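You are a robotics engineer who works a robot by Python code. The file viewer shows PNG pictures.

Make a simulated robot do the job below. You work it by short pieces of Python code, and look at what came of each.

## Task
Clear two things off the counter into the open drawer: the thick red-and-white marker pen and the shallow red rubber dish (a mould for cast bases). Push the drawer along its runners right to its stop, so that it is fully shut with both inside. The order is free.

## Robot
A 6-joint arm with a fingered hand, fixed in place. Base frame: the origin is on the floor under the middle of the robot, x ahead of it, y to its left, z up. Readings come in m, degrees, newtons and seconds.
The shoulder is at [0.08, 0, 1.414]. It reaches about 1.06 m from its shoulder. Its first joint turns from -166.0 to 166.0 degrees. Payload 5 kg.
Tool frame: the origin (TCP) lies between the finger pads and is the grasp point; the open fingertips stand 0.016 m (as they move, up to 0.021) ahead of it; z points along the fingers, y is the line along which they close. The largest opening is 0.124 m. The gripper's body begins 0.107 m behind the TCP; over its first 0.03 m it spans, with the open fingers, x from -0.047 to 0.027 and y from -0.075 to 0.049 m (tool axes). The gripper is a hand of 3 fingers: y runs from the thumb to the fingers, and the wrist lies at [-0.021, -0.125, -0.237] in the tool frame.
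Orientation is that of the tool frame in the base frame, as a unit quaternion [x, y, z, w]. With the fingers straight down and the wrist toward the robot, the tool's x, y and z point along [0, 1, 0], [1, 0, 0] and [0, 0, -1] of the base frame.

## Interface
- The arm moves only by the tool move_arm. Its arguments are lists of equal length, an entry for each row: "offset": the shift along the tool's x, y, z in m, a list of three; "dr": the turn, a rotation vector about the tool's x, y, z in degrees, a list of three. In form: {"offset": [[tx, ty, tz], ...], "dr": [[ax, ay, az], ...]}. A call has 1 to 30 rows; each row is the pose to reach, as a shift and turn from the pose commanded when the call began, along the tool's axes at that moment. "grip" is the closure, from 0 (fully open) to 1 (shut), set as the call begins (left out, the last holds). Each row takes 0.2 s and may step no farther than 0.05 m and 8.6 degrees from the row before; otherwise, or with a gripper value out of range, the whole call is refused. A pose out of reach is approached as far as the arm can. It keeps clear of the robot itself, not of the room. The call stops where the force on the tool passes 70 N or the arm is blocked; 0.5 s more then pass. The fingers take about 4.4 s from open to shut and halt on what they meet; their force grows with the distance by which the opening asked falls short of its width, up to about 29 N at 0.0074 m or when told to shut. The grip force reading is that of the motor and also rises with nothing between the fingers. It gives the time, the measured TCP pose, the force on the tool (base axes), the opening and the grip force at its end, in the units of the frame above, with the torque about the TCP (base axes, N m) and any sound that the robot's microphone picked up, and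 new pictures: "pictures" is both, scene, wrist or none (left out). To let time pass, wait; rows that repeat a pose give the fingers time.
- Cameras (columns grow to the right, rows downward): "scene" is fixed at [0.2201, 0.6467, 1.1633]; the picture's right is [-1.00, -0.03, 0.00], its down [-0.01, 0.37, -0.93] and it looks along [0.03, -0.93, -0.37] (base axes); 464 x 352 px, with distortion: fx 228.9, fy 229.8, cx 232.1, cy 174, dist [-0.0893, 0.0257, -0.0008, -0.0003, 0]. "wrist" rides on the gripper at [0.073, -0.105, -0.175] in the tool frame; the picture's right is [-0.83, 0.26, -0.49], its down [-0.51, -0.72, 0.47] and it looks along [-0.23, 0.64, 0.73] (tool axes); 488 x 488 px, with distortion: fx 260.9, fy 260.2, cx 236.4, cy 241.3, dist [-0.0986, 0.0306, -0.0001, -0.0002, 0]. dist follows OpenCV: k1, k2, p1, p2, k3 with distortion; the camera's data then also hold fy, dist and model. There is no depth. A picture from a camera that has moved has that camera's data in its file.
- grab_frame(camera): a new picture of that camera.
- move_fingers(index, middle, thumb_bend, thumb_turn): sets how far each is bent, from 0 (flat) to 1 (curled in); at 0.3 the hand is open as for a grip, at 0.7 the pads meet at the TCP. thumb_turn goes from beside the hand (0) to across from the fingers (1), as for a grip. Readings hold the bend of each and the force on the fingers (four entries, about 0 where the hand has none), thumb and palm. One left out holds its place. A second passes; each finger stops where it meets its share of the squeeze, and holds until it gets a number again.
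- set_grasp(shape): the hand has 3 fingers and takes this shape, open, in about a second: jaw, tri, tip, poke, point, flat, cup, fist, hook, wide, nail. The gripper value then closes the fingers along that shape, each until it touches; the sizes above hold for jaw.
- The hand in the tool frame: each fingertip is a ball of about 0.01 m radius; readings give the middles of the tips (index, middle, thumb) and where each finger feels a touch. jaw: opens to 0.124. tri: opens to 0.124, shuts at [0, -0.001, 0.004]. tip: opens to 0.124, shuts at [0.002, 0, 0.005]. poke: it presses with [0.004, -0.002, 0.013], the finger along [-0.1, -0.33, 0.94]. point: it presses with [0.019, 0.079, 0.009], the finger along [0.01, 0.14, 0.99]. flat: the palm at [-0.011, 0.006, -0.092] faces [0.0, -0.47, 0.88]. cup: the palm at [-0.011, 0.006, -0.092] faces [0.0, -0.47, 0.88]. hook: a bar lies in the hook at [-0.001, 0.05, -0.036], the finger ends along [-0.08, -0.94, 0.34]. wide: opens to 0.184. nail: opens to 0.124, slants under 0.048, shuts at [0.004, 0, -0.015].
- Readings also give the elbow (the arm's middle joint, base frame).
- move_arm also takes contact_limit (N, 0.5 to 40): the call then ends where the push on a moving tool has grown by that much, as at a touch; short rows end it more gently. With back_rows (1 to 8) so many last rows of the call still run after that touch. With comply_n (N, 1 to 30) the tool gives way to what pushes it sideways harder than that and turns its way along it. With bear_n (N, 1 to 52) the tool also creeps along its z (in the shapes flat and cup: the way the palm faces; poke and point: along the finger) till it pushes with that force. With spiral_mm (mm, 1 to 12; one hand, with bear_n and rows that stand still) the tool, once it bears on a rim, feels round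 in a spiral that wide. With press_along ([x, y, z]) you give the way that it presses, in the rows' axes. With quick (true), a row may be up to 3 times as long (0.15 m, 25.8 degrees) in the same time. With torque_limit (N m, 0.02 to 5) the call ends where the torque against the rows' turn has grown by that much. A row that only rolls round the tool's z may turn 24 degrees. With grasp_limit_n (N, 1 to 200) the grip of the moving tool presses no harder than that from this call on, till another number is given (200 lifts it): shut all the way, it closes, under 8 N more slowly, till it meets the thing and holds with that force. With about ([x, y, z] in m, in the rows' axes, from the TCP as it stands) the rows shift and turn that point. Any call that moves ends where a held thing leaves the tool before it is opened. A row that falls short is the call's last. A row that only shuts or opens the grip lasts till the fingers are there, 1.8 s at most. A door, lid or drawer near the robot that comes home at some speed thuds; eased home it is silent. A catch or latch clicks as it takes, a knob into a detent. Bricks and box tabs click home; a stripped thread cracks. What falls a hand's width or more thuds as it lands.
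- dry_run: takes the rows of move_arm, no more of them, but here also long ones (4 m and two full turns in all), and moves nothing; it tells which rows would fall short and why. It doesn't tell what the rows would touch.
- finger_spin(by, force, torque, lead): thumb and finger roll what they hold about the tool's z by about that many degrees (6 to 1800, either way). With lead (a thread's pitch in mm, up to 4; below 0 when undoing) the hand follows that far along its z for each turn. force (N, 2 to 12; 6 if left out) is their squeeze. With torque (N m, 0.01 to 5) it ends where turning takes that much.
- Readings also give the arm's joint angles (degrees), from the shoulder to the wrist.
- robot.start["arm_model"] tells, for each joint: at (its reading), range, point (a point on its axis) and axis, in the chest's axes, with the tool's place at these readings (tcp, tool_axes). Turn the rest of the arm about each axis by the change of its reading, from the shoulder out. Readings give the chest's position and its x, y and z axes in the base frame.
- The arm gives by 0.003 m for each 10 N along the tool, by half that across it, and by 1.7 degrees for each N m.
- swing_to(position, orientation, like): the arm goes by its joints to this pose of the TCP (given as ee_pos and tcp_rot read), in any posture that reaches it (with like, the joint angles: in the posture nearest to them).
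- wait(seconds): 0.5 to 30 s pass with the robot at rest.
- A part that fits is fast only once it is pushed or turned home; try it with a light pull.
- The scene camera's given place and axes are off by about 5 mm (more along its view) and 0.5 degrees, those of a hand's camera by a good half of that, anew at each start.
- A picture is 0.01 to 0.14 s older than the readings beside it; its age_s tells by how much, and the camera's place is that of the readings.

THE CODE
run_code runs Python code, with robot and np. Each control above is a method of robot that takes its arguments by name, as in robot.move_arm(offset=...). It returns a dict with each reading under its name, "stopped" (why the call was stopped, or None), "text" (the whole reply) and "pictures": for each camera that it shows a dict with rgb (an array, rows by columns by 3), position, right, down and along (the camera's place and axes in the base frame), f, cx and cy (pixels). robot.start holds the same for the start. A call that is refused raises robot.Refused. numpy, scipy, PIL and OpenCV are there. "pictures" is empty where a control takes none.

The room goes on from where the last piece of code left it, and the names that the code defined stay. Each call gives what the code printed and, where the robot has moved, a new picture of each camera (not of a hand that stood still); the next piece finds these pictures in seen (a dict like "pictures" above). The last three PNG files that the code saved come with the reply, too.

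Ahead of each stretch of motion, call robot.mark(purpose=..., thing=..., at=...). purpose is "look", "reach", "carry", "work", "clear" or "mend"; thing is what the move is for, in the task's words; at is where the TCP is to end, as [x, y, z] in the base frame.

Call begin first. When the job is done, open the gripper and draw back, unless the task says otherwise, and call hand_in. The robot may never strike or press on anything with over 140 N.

Request:
begin()

```text
The code runs in /workdir/runs/start0.
t: 0.0
ee_pos: [0.1308, -0.6069, 0.9999]
tcp_rot: [0.707, 0.707, 0.001, 0.0]
contact_force: [0.4, 0.7, 0.0]
ft_torque: [-0.01, 0.01, -0.01]
grip_width: 0.1239
grasp_force: 0.2
shape: jaw
bend: [0.3, 0.3, 0.3, 0.97]
finger forces: [0.0, 0.1, 0.0, 0.1, 0.1, 0.0]
fingertips: [[0.0097, 0.0713, 0.004], [-0.0154, 0.0725, 0.0053], [0.0008, -0.0716, 0.0019]]
joint angles: [96.7, 37.7, 0.0, 78.8, 41.2, -114.8, -78.2]
elbow: [0.0485, -0.2815, 1.1098]
chest position: [0.0, 0.0003, 1.4126]
chest axes: [[1.0, -0.0002, 0.0], [0.0002, 1.0, 0.0001], [0.0, -0.0001, 1.0]]
at 0 s; pictures: scene, wrist
```

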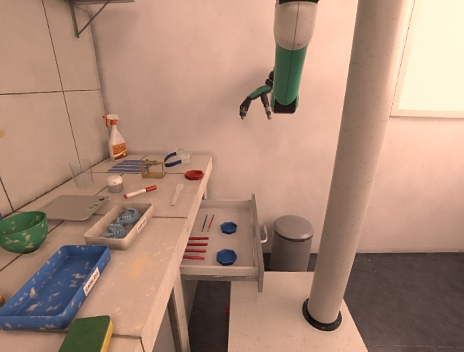

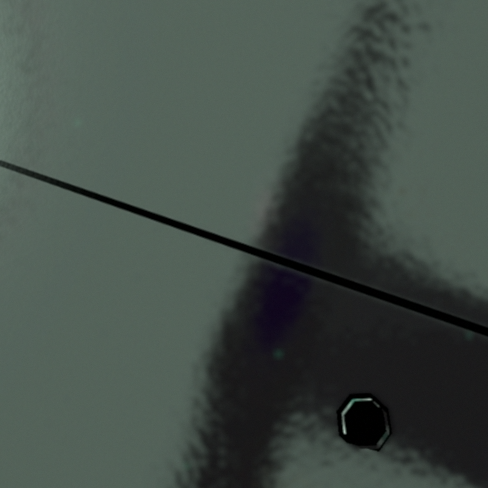

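```python
from PIL import Image
import cv2
s=robot.start
for k,v in s.items():
    if k!='pictures': print(k,v)
for c,p in s['pictures'].items():
    print(c,{k:v for k,v in p.items() if k!='rgb'})
im=s['pictures']['scene']['rgb']
Image.fromarray(im).resize((1392,1056),Image.BICUBIC).save('s.png')
Image.fromarray(im[130:300,90:300]).resize((210*6,170*6),Image.BICUBIC).save('s2.png')
```

```text
stopped None
text t: 0.0
ee_pos: [0.1308, -0.6069, 0.9999]
tcp_rot: [0.707, 0.707, 0.001, 0.0]
contact_force: [0.4, 0.7, 0.0]
ft_torque: [-0.01, 0.01, -0.01]
grip_width: 0.1239
grasp_force: 0.2
shape: jaw
bend: [0.3, 0.3, 0.3, 0.97]
finger forces: [0.0, 0.1, 0.0, 0.1, 0.1, 0.0]
fingertips: [[0.0097, 0.0713, 0.004], [-0.0154, 0.0725, 0.0053], [0.0008, -0.0716, 0.0019]]
joint angles: [96.7, 37.7, 0.0, 78.8, 41.2, -114.8, -78.2]
elbow: [0.0485, -0.2815, 1.1098]
chest position: [0.0, 0.0003, 1.4126]
chest axes: [[1.0, -0.0002, 0.0], [0.0002, 1.0, 0.0001], [0.0, -0.0001, 1.0]]
t 0.0
ee_pos [0.1308, -0.6069, 0.9999]
tcp_rot [0.707, 0.707, 0.001, 0.0]
contact_force [0.4, 0.7, 0.0]
ft_torque [-0.01, 0.01, -0.01]
grip_width 0.1239
grasp_force 0.2
shape jaw
bend [0.3, 0.3, 0.3, 0.97]
finger forces [0.0, 0.1, 0.0, 0.1, 0.1, 0.0]
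fingertips [[0.0097, 0.0713, 0.004], [-0.0154, 0.0725, 0.0053], [0.0008, -0.0716, 0.0019]]
joint angles [96.7, 37.7, 0.0, 78.8, 41.2, -114.8, -78.2]
elbow [0.0485, -0.2815, 1.1098]
chest position [0.0, 0.0003, 1.4126]
chest axes [[1.0, -0.0002, 0.0], [0.0002, 1.0, 0.0001], [0.0, -0.0001, 1.0]]
arm_model {'at': [96.7, 37.69, 0.0, 78.83, 41.17, -114.79, -78.22], 'range': [[-164.0, 164.0], [-66.0, 124.0], [0.0, 0.0], [2.0, 147.0], [-164.0, 164.0], [-115.0, 55.0], [-172.0, 172.0]], 'point': [[0.0801, 0.0001, 0.1069], [0.08, 0.0001, 0.0002], [0.0712, -0.0755, -0.0983], [0.0468, -0.283, -0.304], [0.0324, -0.4052, -0.2868], [0.0063, -0.6276, -0.1751], [0.0484, -0.6276, -0.231]], 'axis': [[0.0, -0.0001, -1.0], [-0.9932, 0.1167, 0.0], [0.0, 0.0, 0.0], [-0.9932, 0.1167, 0.0], [-0.1044, -0.8886, 0.4466], [-0.7819, -0.2041, -0.589], [0.6018, -0.0003, -0.7987]], 'slides': [False, False, False, False, False, False, False], 'tcp': [0.1311, -0.6063, -0.4126], 'tool_axes': [[0.0002, 1.0, -0.0002], [1.0, -0.0002, -0.0001], [-0.0001, -0.0002, -1.0]]}
scene {'position': array([0.2201, 0.6467, 1.1633]), 'right': array([-0.9996, -0.0292,  0.    ]), 'down': array([-0.0107,  0.3676, -0.9299]), 'along': array([ 0.0272, -0.9295, -0.3677]), 'f': 228.9, 'cx': 232.1, 'cy': 174.0, 'fy': 229.8, 'dist': array([-0.0893,  0.0257, -0.0008, -0.0003,  0.    ]), 'model': 'radial', 'age_s': 0.024}
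wrist {'position': array([ 0.0252, -0.5341,  1.176 ]), 'right': array([ 0.261 , -0.8309,  0.4913]), 'down': array([-0.7229, -0.5055, -0.4711]), 'along': array([ 0.6399, -0.2323, -0.7326]), 'f': 260.9, 'cx': 236.4, 'cy': 241.3, 'fy': 260.2, 'dist': array([-0.0986,  0.0306, -0.0001, -0.0002,  0.    ]), 'model': 'radial', 'age_s': 0.031}
at 0 s; pictures: s.png, s2.png
```

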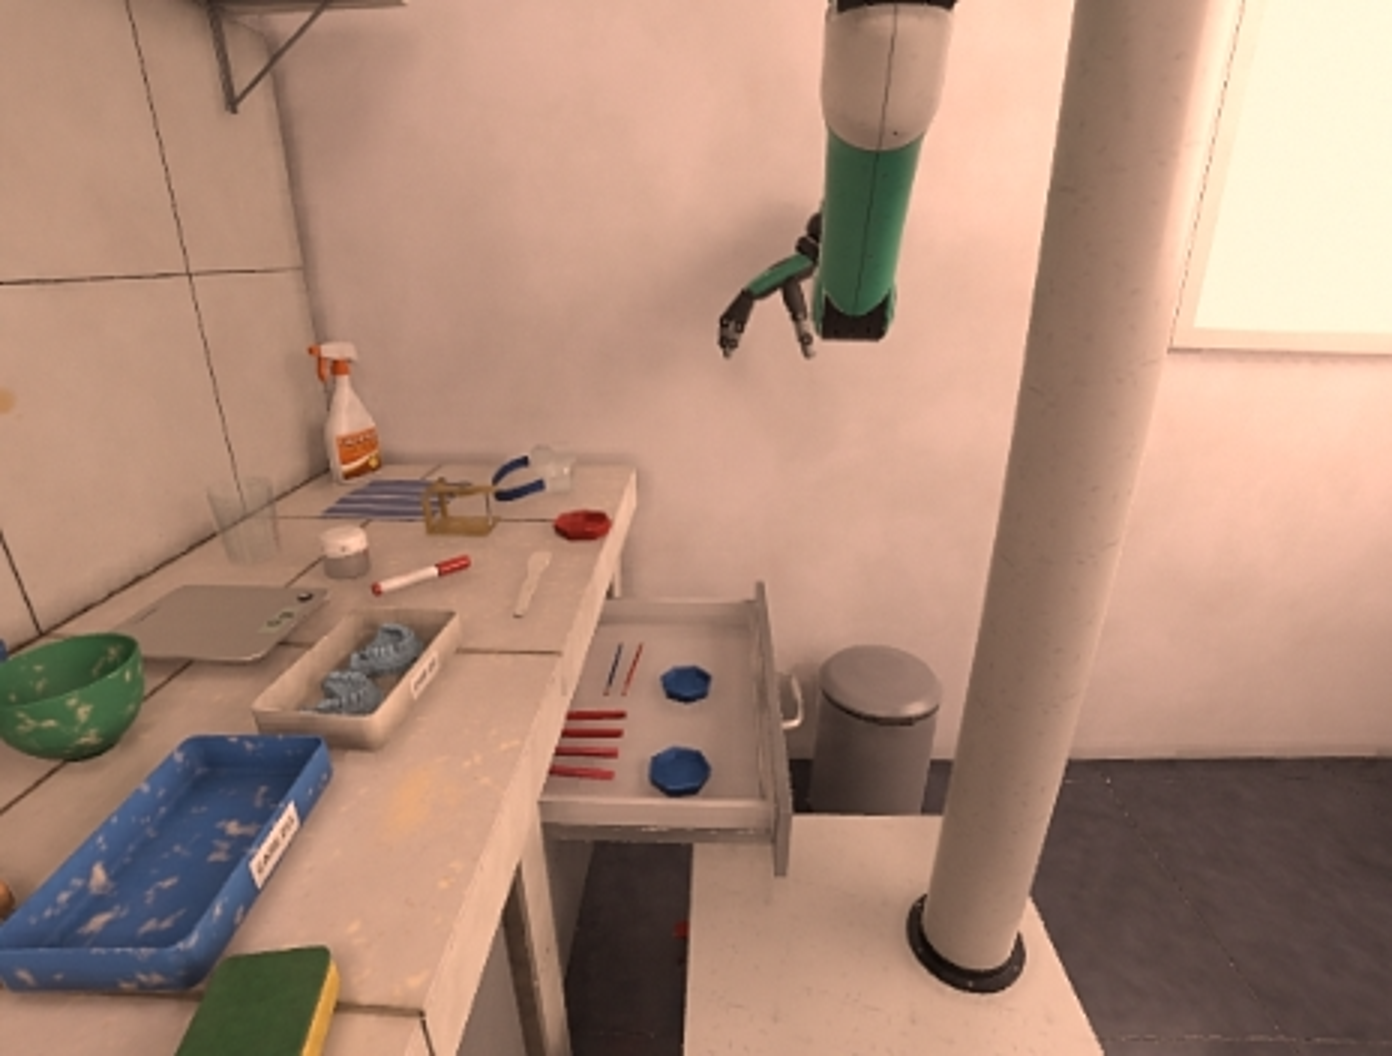

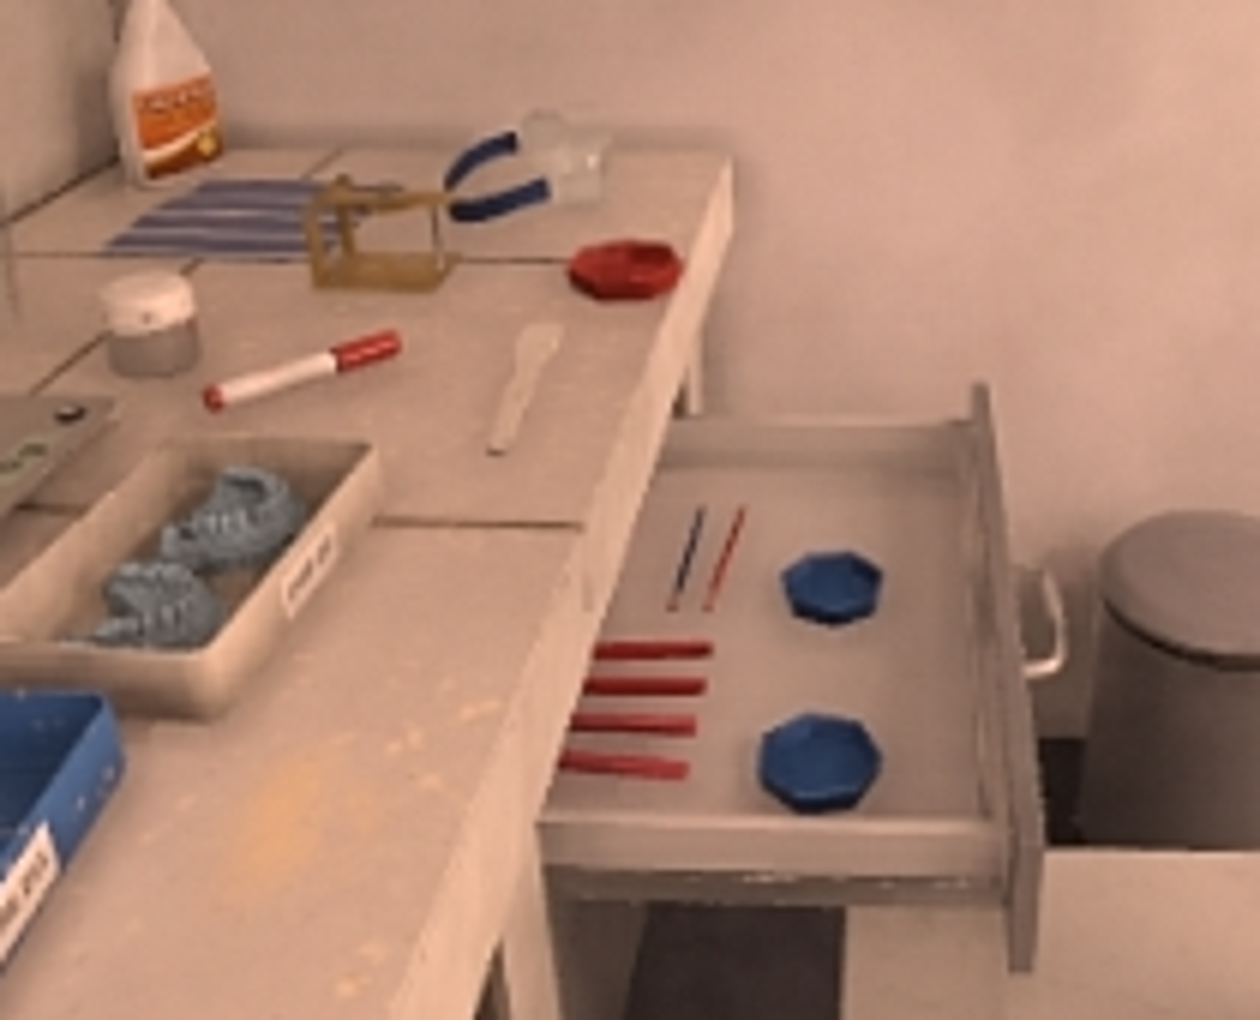

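```python
from scipy.spatial.transform import Rotation as Rot
from scipy.optimize import least_squares
np.set_printoptions(precision=4,suppress=True,linewidth=160)
def Kof(p): return np.array([[p['f'],0,p['cx']],[0,p['fy'],p['cy']],[0,0,1.]])
def ray(p,u,v):
    x,y=cv2.undistortPointsIter(np.array([[[u,v]]],float),Kof(p),np.array(p['dist'],float),None,None,(3,100,1e-9))[0,0]
    d=x*np.array(p['right'])+y*np.array(p['down'])+np.array(p['along'])
    return np.array(p['position']),d/np.linalg.norm(d)
def hit(p,u,v,val,ax=2):
    o,d=ray(p,u,v); return o+d*(val-o[ax])/d[ax]
def proj(p,P):
    P=np.atleast_2d(P)-np.array(p['position'])
    C=np.stack([P@p['right'],P@p['down'],P@p['along']],1)
    return cv2.projectPoints(C,np.zeros(3),np.zeros(3),Kof(p),np.array(p['dist'],float))[0][:,0]
def tri(obs):
    A=np.zeros((3,3));b=np.zeros(3);rs=[]
    for p,u,v in obs:
        o,d=ray(p,u,v);M=np.eye(3)-np.outer(d,d);A+=M;b+=M@o;rs.append((o,M))
    X=np.linalg.solve(A,b)
    return X,[round(float(np.linalg.norm(M@(X-o))),4) for o,M in rs]
def crop(p,x0,y0,x1,y1,k,name,grid=10):
    from PIL import ImageDraw
    rgb=p['rgb'] if isinstance(p,dict) else p
    I=Image.fromarray(rgb[y0:y1,x0:x1]).resize(((x1-x0)*k,(y1-y0)*k),Image.BICUBIC)
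    d=ImageDraw.Draw(I)
    for x in range((x0//grid+1)*grid,x1,grid):
        X=(x-x0+.5)*k; d.line([X,0,X,8],fill='yellow'); d.text((X+2,8),str(x),fill='yellow')
    for y in range((y0//grid+1)*grid,y1,grid):
        Y=(y-y0+.5)*k; d.line([0,Y,8,Y],fill='yellow'); d.text((10,Y-5),str(y),fill='yellow')
    I.save(name); return I
S0=s['pictures']['scene']
fr=[robot.grab_frame(camera='scene') for i in range(8)]
print(fr[0].keys())
```

```text
dict_keys(['stopped', 'text', 'taken', 'pictures'])
at 0 s; pictures: none, as the robot has not moved
```

```python
avg=np.mean([f['pictures']['scene']['rgb'].astype(float) for f in fr],0)
print(np.abs(fr[0]['pictures']['scene']['rgb']-avg).mean())
S0=dict(S0); S0['rgb']=avg.round().astype(np.uint8)
crop(S0,100,140,230,230,10,'a.png')
crop(S0,165,180,295,305,9,'b.png')
crop(S0,220,50,320,135,10,'c.png')
print('column',hit(S0,322,313,0,1),hit(S0,322,313,0,0))
for z in (0.7,0.75,0.8,0.85,0.9):
    print(z,'dish',hit(S0,194,175,z+.01),'pen',hit(S0,125,196,z+.009),hit(S0,156,187,z+.009),'edge',hit(S0,211,156,z),hit(S0,186.5,217,z),hit(S0,141,337,z))
R0=Rot.from_quat(s['tcp_rot']).as_matrix()
print(proj(S0,np.array(s['ee_pos'])+np.array(s['fingertips'])@R0.T))
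```

```text
0.5620744759012539
column [-0.136   0.      0.2907] [0.    0.247 0.624]
0.7 dish [ 0.4565 -0.4787  0.71  ] pen [ 0.7184 -0.2245  0.709 ] [ 0.611  -0.3232  0.709 ] edge [ 0.4091 -0.8552  0.7   ] [ 0.4127 -0.0823  0.7   ] [0.4111 0.3675 0.7   ]
0.75 dish [ 0.4305 -0.3546  0.76  ] pen [ 0.6636 -0.1286  0.759 ] [ 0.568  -0.2165  0.759 ] edge [ 0.3887 -0.6931  0.75  ] [ 0.3919 -0.0037  0.75  ] [0.3905 0.3976 0.75  ]
0.8 dish [ 0.4044 -0.2304  0.81  ] pen [ 0.6087 -0.0327  0.809 ] [ 0.525  -0.1097  0.809 ] edge [ 0.3683 -0.531   0.8   ] [0.3711 0.075  0.8   ] [0.3699 0.4277 0.8   ]
0.85 dish [ 0.3783 -0.1063  0.86  ] pen [0.5539 0.0632 0.859 ] [ 0.482 -0.003  0.859] edge [ 0.3479 -0.3689  0.85  ] [0.3503 0.1537 0.85  ] [0.3493 0.4579 0.85  ]
0.9 dish [0.3522 0.0178 0.91  ] pen [0.499 0.159 0.909] [0.4389 0.1038 0.909 ] edge [ 0.3275 -0.2068  0.9   ] [0.3295 0.2324 0.9   ] [0.3287 0.488  0.9   ]
[[242.2556 117.3622]
 [241.9737 116.9804]
 [268.8316 117.0016]]
at 0 s; pictures: a.png, b.png, c.png
```

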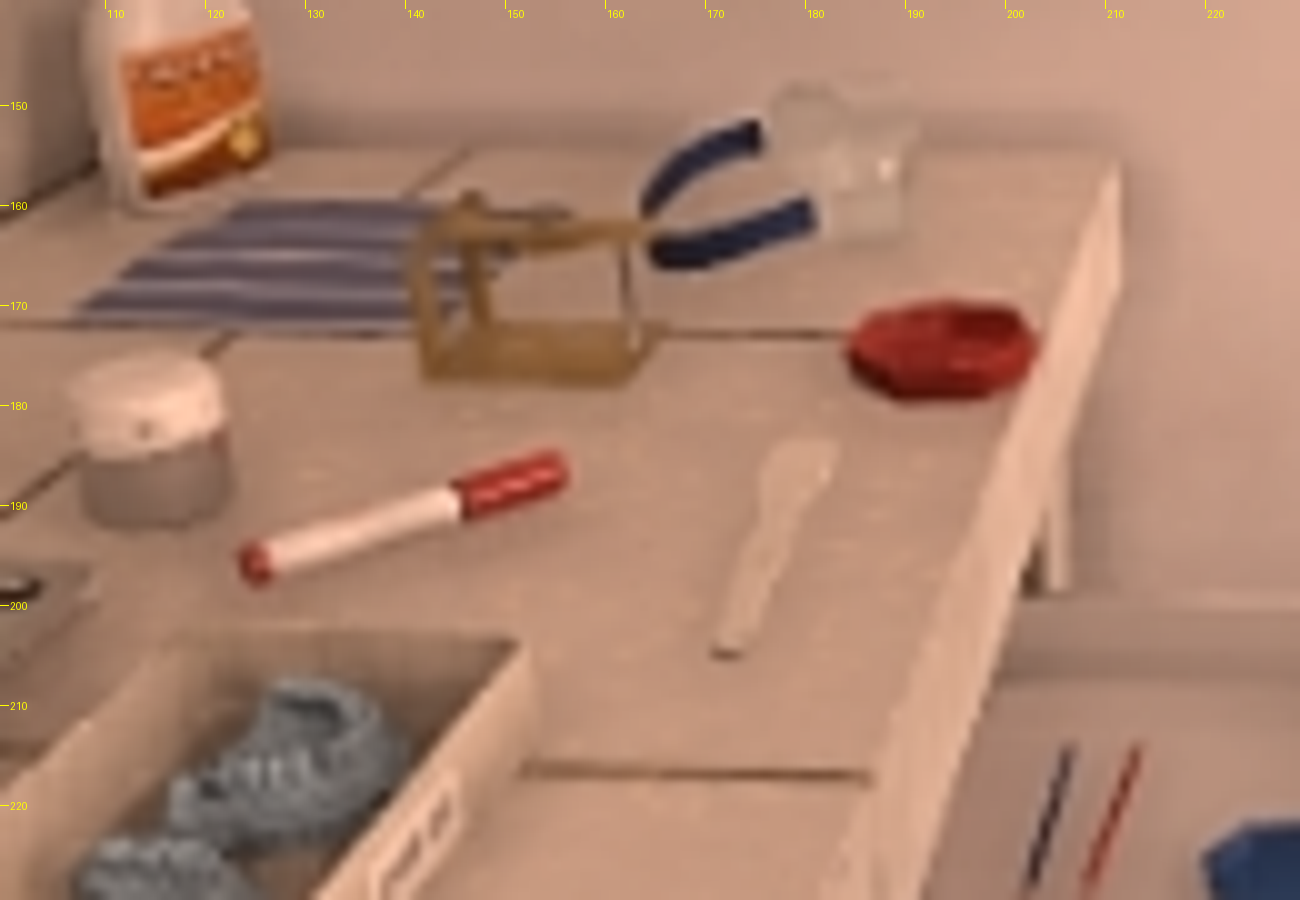

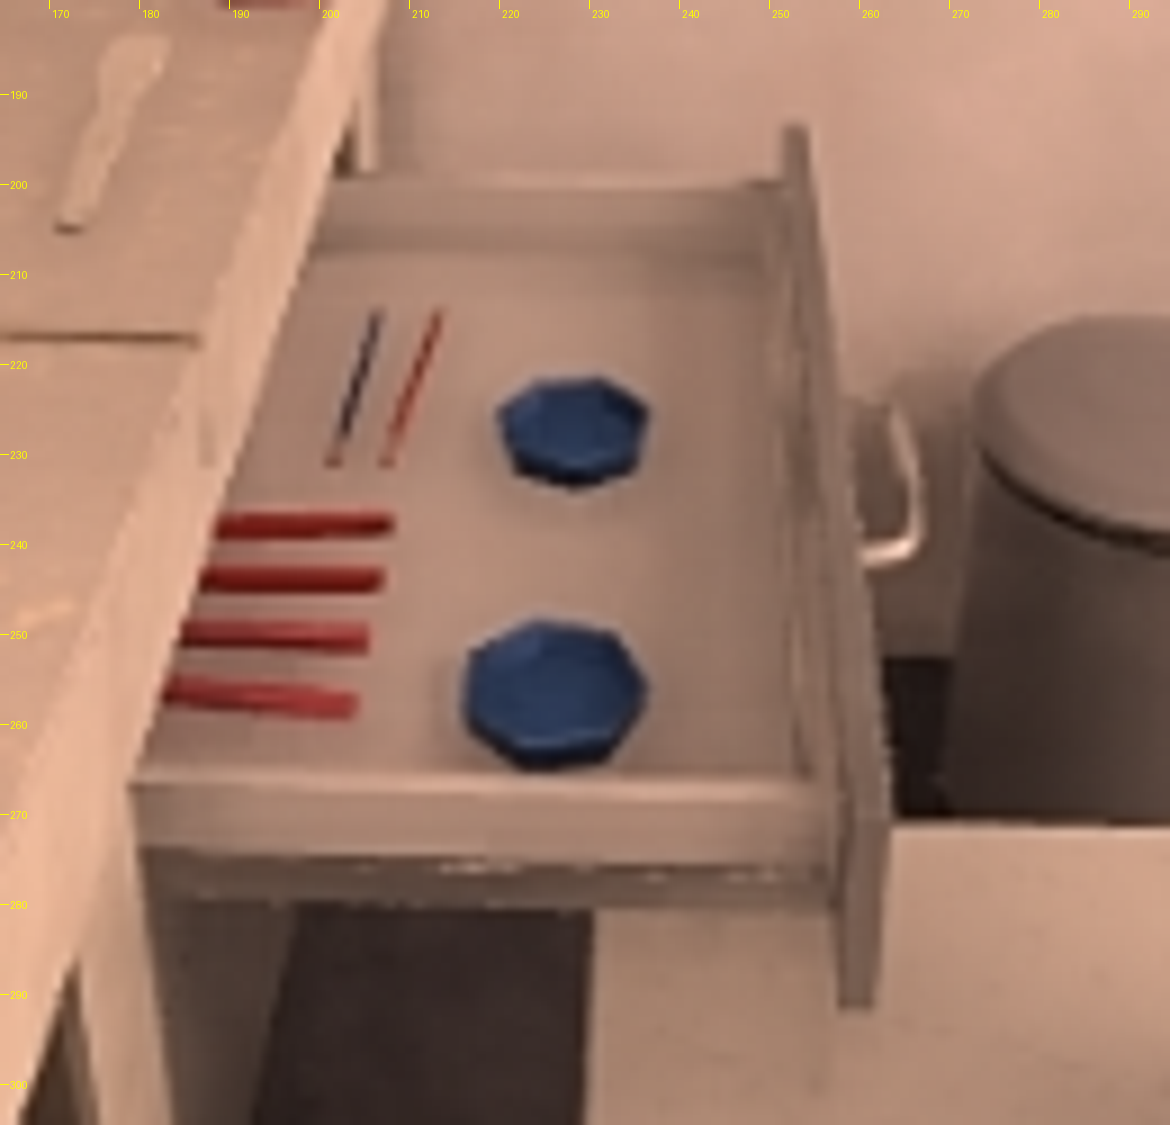

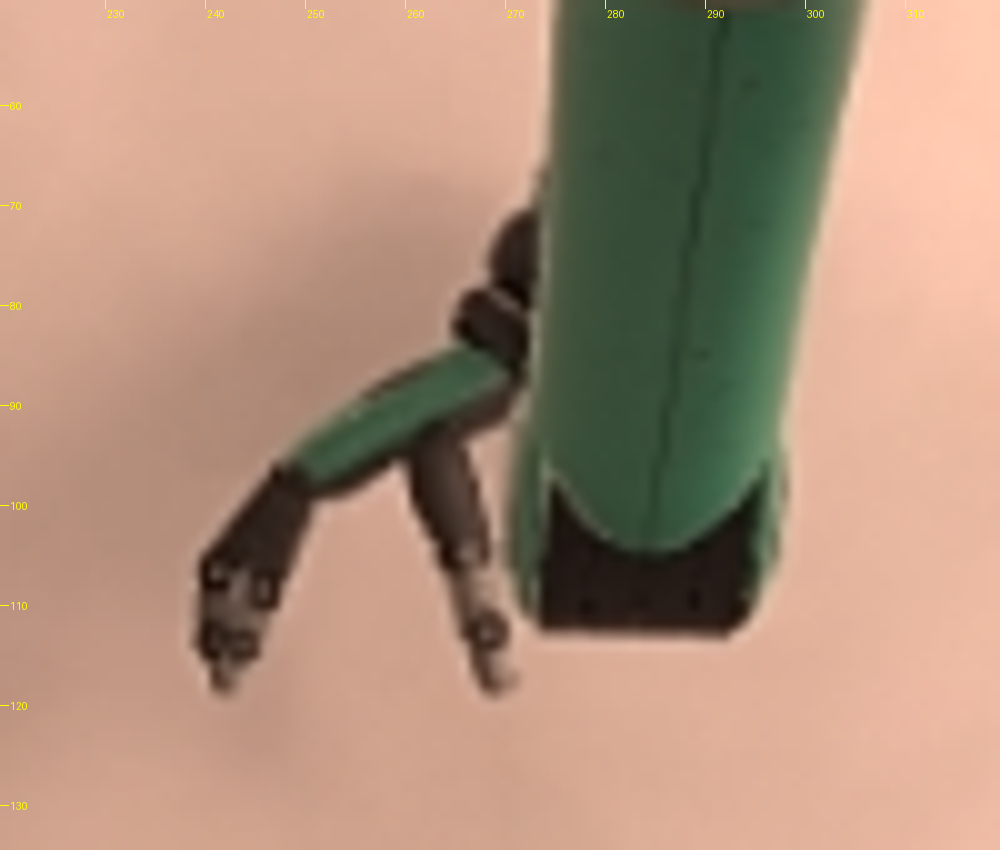

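```python
am=s['arm_model']; CH=np.array(s['chest position'])
q0=np.array(am['at']); PT=np.array(am['point']); AX=np.array(am['axis']); RG=np.array(am['range'])
def fk(q):
    R=np.eye(3);t=np.zeros(3);pts=[]
    for i in range(7):
        pts.append(R@PT[i]+t+CH)
        if i==2: continue
        Ri=Rot.from_rotvec(AX[i]/np.linalg.norm(AX[i])*np.radians(q[i]-q0[i])).as_matrix()
        t=R@(PT[i]-Ri@PT[i])+t; R=R@Ri
    return R@np.array(am['tcp'])+t+CH, R@np.array(am['tool_axes']).T, np.array(pts)
idx=[0,1,3,4,5,6]
def ik(p,R,q):
    q=np.array(q,float)
    def f(x):
        qq=q.copy();qq[idx]=x;pp,RR,_=fk(qq)
        return np.r_[(pp-p)*10,Rot.from_matrix(RR@R.T).as_rotvec()]
    r=least_squares(f,np.clip(q[idx],RG[idx,0]+1e-3,RG[idx,1]-1e-3),bounds=(RG[idx,0],RG[idx,1]))
    q[idx]=r.x; return q,np.linalg.norm(r.fun)
def Rdown(yaw,pitch=0,roll=0):
    # yaw: heading of tool y ; pitch about tool x ; roll about tool y
    B=np.array([[0,1,0],[1,0,0],[0,0,-1.]])
    return Rot.from_euler('z',yaw,degrees=True).as_matrix()@B@Rot.from_euler('XY',[pitch,roll],degrees=True).as_matrix()
W0=s['pictures']['wrist']
def wcam(p,R):
    d=dict(W0); d['position']=np.array(p)+R@R0.T@(W0['position']-np.array(s['ee_pos']))
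    for k in('right','down','along'): d[k]=R@R0.T@W0[k]
    return d
q=q0
for p,yaw in [((.2,-.53,.97),0),((.27,-.45,.94),0),((.35,-.4,.9),0),((.43,-.355,.85),0),((.43,-.355,.76),0),((.25,-.38,.8),0),((.25,-.38,.56),0),((.3,-.3,.85),-20),((.615,-.17,.85),-45),((.615,-.17,.76),-45),((.25,-.2,.85),-45),((.2,-.2,.56),0),((0.02,-.25,.75),0),((0.02,-.25,.6),0),((0.2,-.25,.6),0),((0.38,-.25,.6),0)]:
    R=Rdown(yaw);q,e=ik(np.array(p),R,q);_,_,pts=fk(q)
    c=wcam(p,R)
    print(p,yaw,q.round(0),round(e,3),'elbow',pts[3].round(2),'dish px',proj(c,[.43,-.355,.76]).round(0),'pen',proj(c,[.615,-.17,.76]).round(0),'drw',proj(c,[.25,-.3,.55]).round(0),'elb dir',((pts[3]-c['position'])@c['along']/np.linalg.norm(pts[3]-c['position'])).round(2))
for z in (.5,.55,.6,.65):
    print(z,'blue',hit(S0,228,228,z),hit(S0,226,257,z),'far floor',hit(S0,225,207.5,z),'near rim',hit(S0,220,266,z),'far rim',hit(S0,225,199.5,z),'front top',hit(S0,253,193.5,z),hit(S0,261,270,z))
```

```text
(0.2, -0.53, 0.97) 0 [  91.   26.    0.   95.   41. -114.  -71.] 0.0 elbow [ 0.08 -0.21  1.06] dish px [[135. 180.]] pen [[105.  88.]] drw [[ 46. 285.]] elb dir -0.0
(0.27, -0.45, 0.94) 0 [  82.   14.    0.  107.   39. -110.  -64.] 0.0 elbow [ 0.1  -0.14  1.02] dish px [[161. 220.]] pen [[122. 110.]] drw [[ 61. 332.]] elb dir -0.1
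(0.35, -0.4, 0.9) 0 [  71.    8.    0.  108.   35. -101.  -59.] 0.0 elbow [ 0.11 -0.09  1.01] dish px [[175. 262.]] pen [[126. 125.]] drw [[ 58. 387.]] elb dir -0.32
(0.43, -0.355, 0.85) 0 [ 59.   5.   0. 104.  31. -88. -54.] 0.0 elbow [ 0.12 -0.07  1.  ] dish px [[197. 320.]] pen [[131. 140.]] drw [[ 48. 466.]] elb dir -0.55
(0.43, -0.355, 0.76) 0 [ 59.   4.   0.  91.  32. -77. -61.] 0.0 elbow [ 0.12 -0.06  1.  ] dish px [[238. 294.]] pen [[147.  83.]] drw [[ 41. 486.]] elb dir -0.75
(0.25, -0.38, 0.8) 0 [ 84.  -0.   0. 103.  37. -96. -77.] 0.0 elbow [ 0.08 -0.04  1.  ] dish px [[242. 182.]] pen [[180.  62.]] drw [[111. 322.]] elb dir -0.42
(0.25, -0.38, 0.56) 0 [  84.    8.    0.   53.   42.  -64. -103.] 0.0 elbow [ 0.09 -0.1   1.01] dish px [[409. -22.]] pen [[ 257. -180.]] drw [[147. 251.]] elb dir -0.81
(0.3, -0.3, 0.85) -20 [ 71. -15.   0. 124.  28. -85. -47.] 0.0 elbow [0.06 0.06 1.  ] dish px [[236. 232.]] pen [[128. 104.]] drw [[147. 381.]] elb dir -0.59
(0.615, -0.17, 0.85) -45 [ 13.   6.   0. 103. -19. -77.  31.] 0.0 elbow [ 0.16 -0.02  1.  ] dish px [[363. 399.]] pen [[197. 320.]] drw [[296. 524.]] elb dir -0.29
(0.615, -0.17, 0.76) -45 [ 13.   5.   0.  91. -21. -64.  36.] 0.0 elbow [ 0.15 -0.02  1.  ] dish px [[430. 396.]] pen [[238. 294.]] drw [[338. 548.]] elb dir -0.43
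(0.25, -0.2, 0.85) -45 [ 62. -38.   0. 138.  11. -65. -19.] 0.0 elbow [-0.02  0.2   1.06] dish px [[239. 184.]] pen [[93. 89.]] drw [[201. 329.]] elb dir -0.72
(0.2, -0.2, 0.56) 0 [  91.  -17.    0.   79.   40.  -69. -109.] 0.0 elbow [0.08 0.09 1.  ] dish px [[514. 109.]] pen [[372. -28.]] drw [[323. 299.]] elb dir -0.74
(0.02, -0.25, 0.75) 0 [ 124.  -11.    0.  106.   33. -114. -116.] 0.0 elbow [0.1  0.03 1.  ] dish px [[340. 136.]] pen [[278.  53.]] drw [[239. 239.]] elb dir 0.06
(0.02, -0.25, 0.6) 0 [ 124.   -6.    0.   77.   30.  -93. -129.] 0.0 elbow [0.08 0.01 1.  ] dish px [[411.  67.]] pen [[326. -22.]] drw [[286. 194.]] elb dir -0.29
(0.2, -0.25, 0.6) 0 [  91.  -14.    0.   84.   39.  -75. -103.] 0.0 elbow [0.08 0.06 1.  ] dish px [[443. 110.]] pen [[322. -20.]] drw [[264. 291.]] elb dir -0.7
(0.38, -0.25, 0.6) 0 [ 57.  -7.   0.  78.  38. -55. -75.] 0.0 elbow [0.07 0.01 1.  ] dish px [[521. 218.]] pen [[316. -15.]] drw [[215. 493.]] elb dir -0.95
0.5 blue [ 0.2683 -0.3042  0.5   ] [ 0.2672 -0.0977  0.5   ] far floor [ 0.2948 -0.5057  0.5   ] near rim [ 0.2881 -0.0457  0.5   ] far rim [ 0.3004 -0.6034  0.5   ] front top [ 0.1234 -0.6909  0.5   ] [ 0.1281 -0.0285  0.5   ]
0.55 blue [ 0.2646 -0.2325  0.55  ] [ 0.2636 -0.0415  0.55  ] far floor [ 0.2892 -0.4188  0.55  ] near rim [0.283  0.0065 0.55  ] far rim [ 0.2944 -0.5092  0.55  ] front top [ 0.1307 -0.5901  0.55  ] [0.135  0.0224 0.55  ]
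0.6 blue [ 0.261  -0.1608  0.6   ] [0.2601 0.0146 0.6   ] far floor [ 0.2835 -0.3319  0.6   ] near rim [0.2778 0.0587 0.6   ] far rim [ 0.2883 -0.4149  0.6   ] front top [ 0.138  -0.4893  0.6   ] [0.142  0.0733 0.6   ]
0.65 blue [ 0.2574 -0.0892  0.65  ] [0.2565 0.0707 0.65  ] far floor [ 0.2779 -0.2451  0.65  ] near rim [0.2727 0.1109 0.65  ] far rim [ 0.2823 -0.3207  0.65  ] front top [ 0.1453 -0.3884  0.65  ] [0.1489 0.1242 0.65  ]
at 0 s; pictures: none, as the robot has not moved
```

```python
from scipy.spatial.transform import Slerp
from scipy.interpolate import PchipInterpolator
last=dict(s)
def cur(): return np.array(last['ee_pos']),Rot.from_quat(last['tcp_rot']).as_matrix()
def rows(way,step=0.035,astep=6.5,start=None,ease=True,nmin=2):
    p0,Rr=cur() if start is None else start
    P=[p0]+[np.array(w[0],float) for w in way]; RR=[Rr]+[w[1] for w in way]
    rv=[Rot.from_matrix(Rr.T@R).as_rotvec(degrees=True) for R in RR]
    L=[0]
    for i in range(1,len(P)):
        L.append(L[-1]+max(np.linalg.norm(P[i]-P[i-1])/step,np.degrees(Rot.from_matrix(RR[i-1].T@RR[i]).magnitude())/astep,1e-3))
    f=PchipInterpolator(L,np.c_[np.array(P),np.array(rv)])
    n=max(nmin,int(np.ceil(L[-1]+(1.2 if ease else 0))))
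    w=np.ones(n)
    if ease and n>2:
        w[0]=w[-1]=.5
        if n>5: w[1]=w[-2]=.9
    u=np.cumsum(w)/w.sum()*L[-1]; X=f(u)
    return dict(offset=((X[:,:3]-p0)@Rr).tolist(),dr=X[:,3:].tolist())
def show(r):
    global last
    last=r; print(r['text']); return r
def go(way,step=0.035,astep=6.5,start=None,ease=True,**kw):
    return show(robot.move_arm(**rows(way,step,astep,start,ease),**kw))
way=[((0.27,-0.42,0.92),Rdown(-10))]
print(robot.dry_run(**rows(way))['text'])
robot.mark(purpose='reach',thing='shallow red rubber dish',at=[0.27,-0.42,0.92])
r=go(way,pictures='both')
W1=r['pictures']['wrist']
crop(W1,0,0,488,488,3,'a.png',20)
```

```text
every row is in reach
fingertips at the last pose, as now bent (base frame): [[0.342, -0.423, 0.916], [0.338, -0.448, 0.915], [0.199, -0.407, 0.919]]
t: 2.2
ee_pos: [0.2694, -0.4205, 0.919]
tcp_rot: [0.767, 0.642, -0.004, 0.001]
contact_force: [-0.5, -0.3, 0.6]
ft_torque: [0.02, 0.0, -0.02]
grip_width: 0.1239
grasp_force: 0.0
shape: jaw
bend: [0.3, 0.3, 0.3, 0.97]
finger forces: [0.0, 0.0, 0.1, 0.0, 0.0, 0.0]
fingertips: [[0.0097, 0.0713, 0.004], [-0.0154, 0.0725, 0.0053], [0.0008, -0.0716, 0.0019]]
joint angles: [81.4, 6.5, 0.0, 113.9, 35.6, -103.5, -57.5]
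elbow: [0.0937, -0.0875, 1.0041]
joints allow a turn about the tool's z of: [130.0, -20.0]
chest position: [-0.0001, 0.0005, 1.4126]
chest axes: [[1.0, -0.0002, 0.0001], [0.0002, 1.0, -0.0001], [-0.0001, 0.0001, 1.0]]
at 2 s; pictures: scene, wrist, a.png
```

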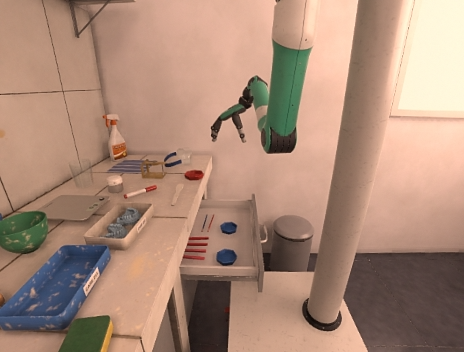

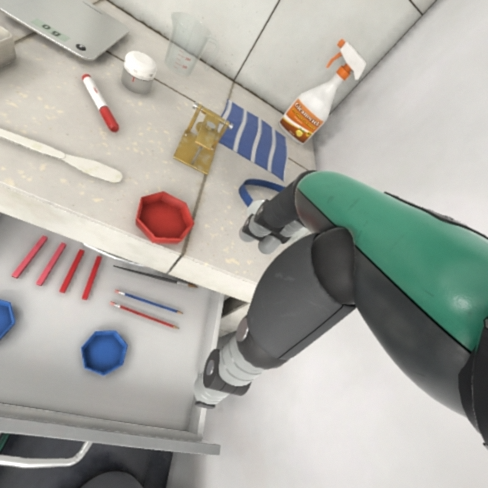

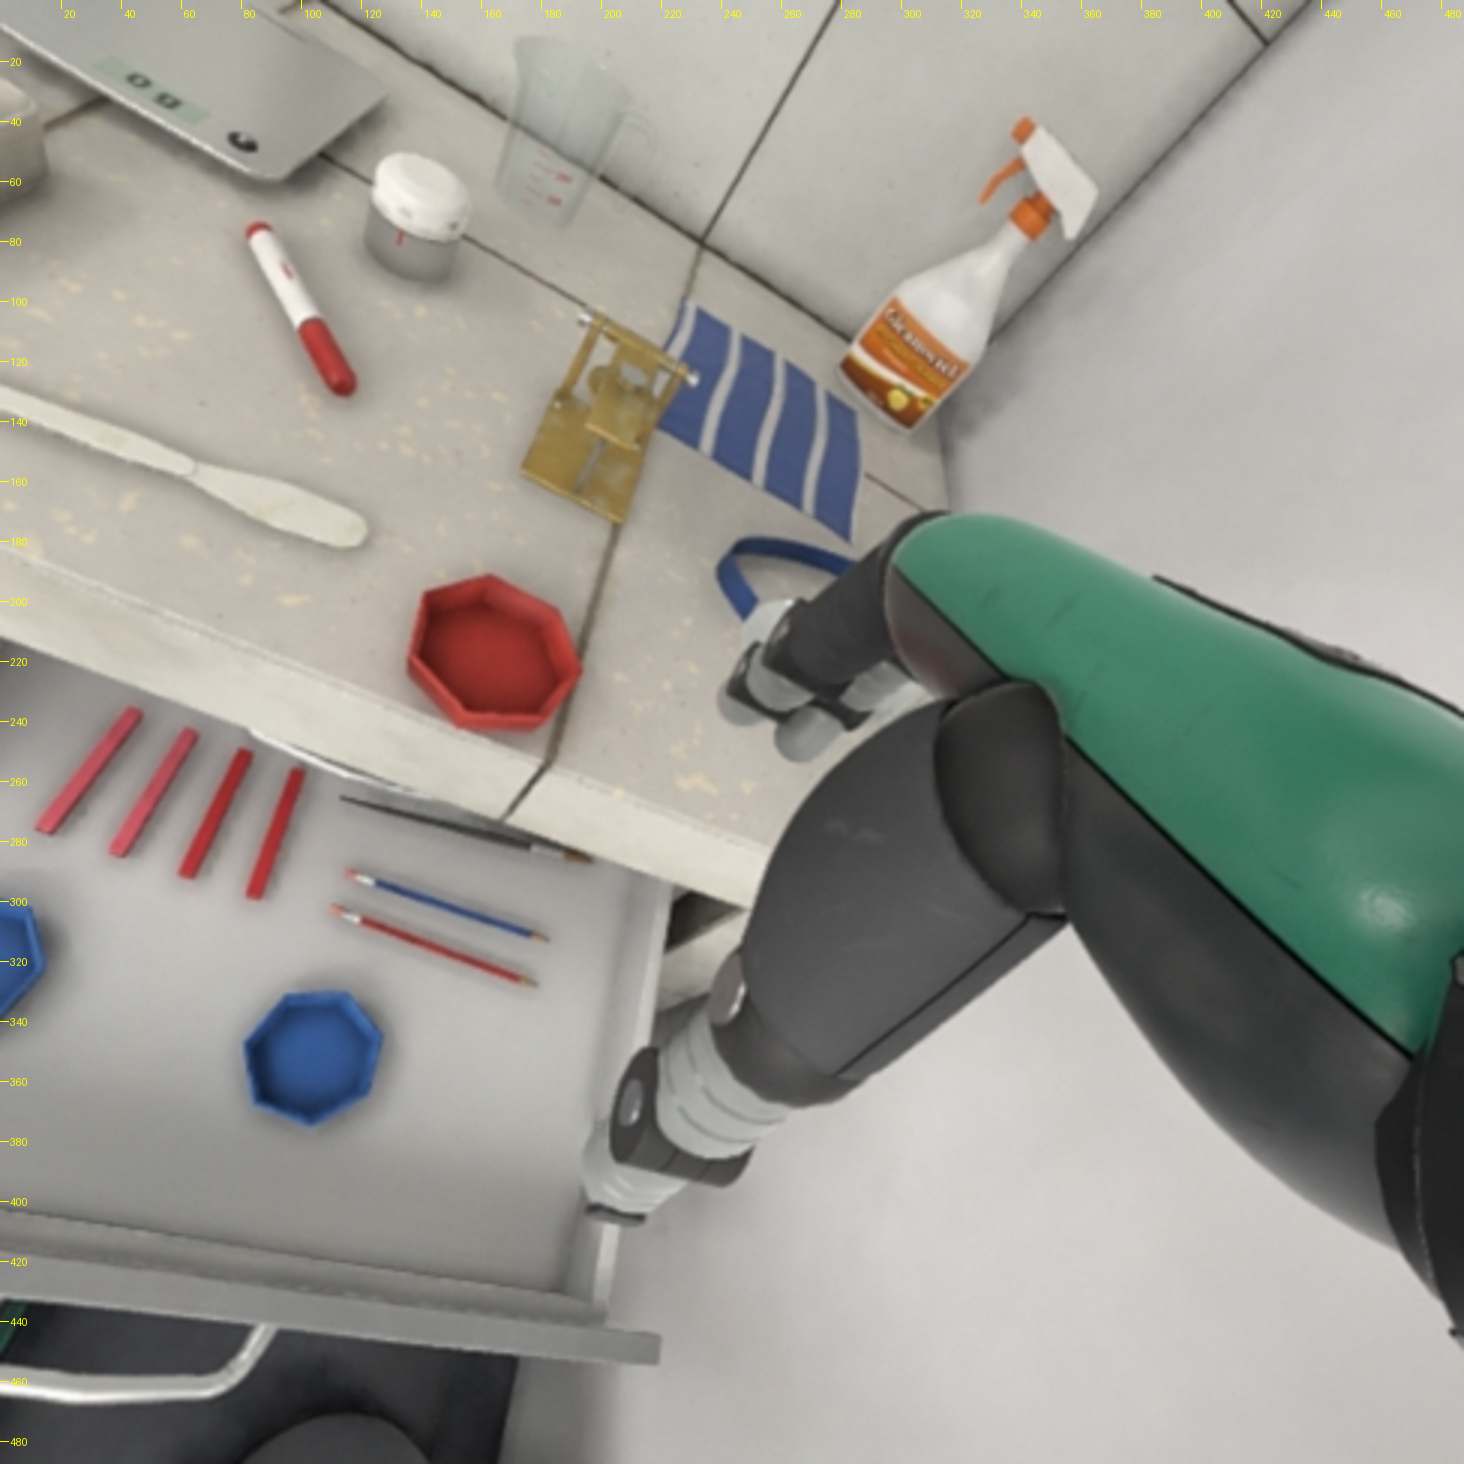

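```python
def avgframe(cam,n=4):
    f=[robot.grab_frame(camera=cam)['pictures'][cam] for i in range(n)]
    p=dict(f[-1]);p['rgb']=np.mean([x['rgb'].astype(float) for x in f],0).round().astype(np.uint8);return p
W1=avgframe('wrist')
crop(W1,120,175,210,280,11,'a.png')
crop(W1,65,45,165,145,10,'b.png')
crop(W1,60,270,230,475,6,'c.png')
pairs={'pen tail':((124.8,195.8),(85.5,76.5)),'pen cap':((155.5,186.3),(114,128)),'pen capstart':((145.5,189.5),(103.5,107.5)),
'dish':((193.6,173.5),(164.3,217)),'artic corner':((141.8,177),(173.3,157)),
'blue':((228.2,226.5),(104,351.5)),'pencil b eraser':((201.2,231),(115,290.3)),'pencil r eraser':((207.3,231),(110.3,302.3)),
'pencil b tip':((206.6,214.3),(177,311)),'pencil r tip':((213.4,214.3),(173,326)),'wax':((208.3,237.5),(85,298.7)),
'front far top':((253,193.3),(219.3,449)),'handle far':((264,224.5),(75,461)),'spray nozzle':((104,116.3),(340.5,43))}
for k,(a,b) in pairs.items(): print(k,*tri([(S0,*a),(W1,*b)]))
p,R=cur();print(proj(W1,p+np.array(last['fingertips'])@R.T))
```

```text
pen tail [ 0.6655 -0.1295  0.7605] [0.0013, 0.0013]
pen cap [ 0.5727 -0.2236  0.759 ] [0.0001, 0.0001]
pen capstart [ 0.6048 -0.1897  0.761 ] [0.0021, 0.0021]
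dish [ 0.4321 -0.3586  0.7655] [0.0008, 0.0008]
artic corner [ 0.659  -0.3368  0.729 ] [0.0324, 0.0324]
blue [ 0.2701 -0.3596  0.4708] [0.0002, 0.0002]
pencil b eraser [ 0.4086 -0.335   0.4564] [0.0005, 0.0005]
pencil r eraser [ 0.3772 -0.3353  0.4572] [0.0, 0.0]
pencil b tip [ 0.4025 -0.4921  0.4612] [0.0012, 0.0012]
pencil r tip [ 0.3628 -0.4911  0.4626] [0.0013, 0.0013]
wax [ 0.3667 -0.282   0.4573] [0.0013, 0.0013]
front far top [ 0.1308 -0.6202  0.5363] [0.0022, 0.0022]
handle far [ 0.0847 -0.3771  0.4741] [0.0032, 0.0032]
spray nozzle [ 0.9568 -0.5762  1.0086] [0.0005, 0.0005]
[[245.5621 230.6044]
 [265.4192 243.1064]
 [206.2685 386.1792]]
at 2 s; pictures: a.png, b.png, c.png
```

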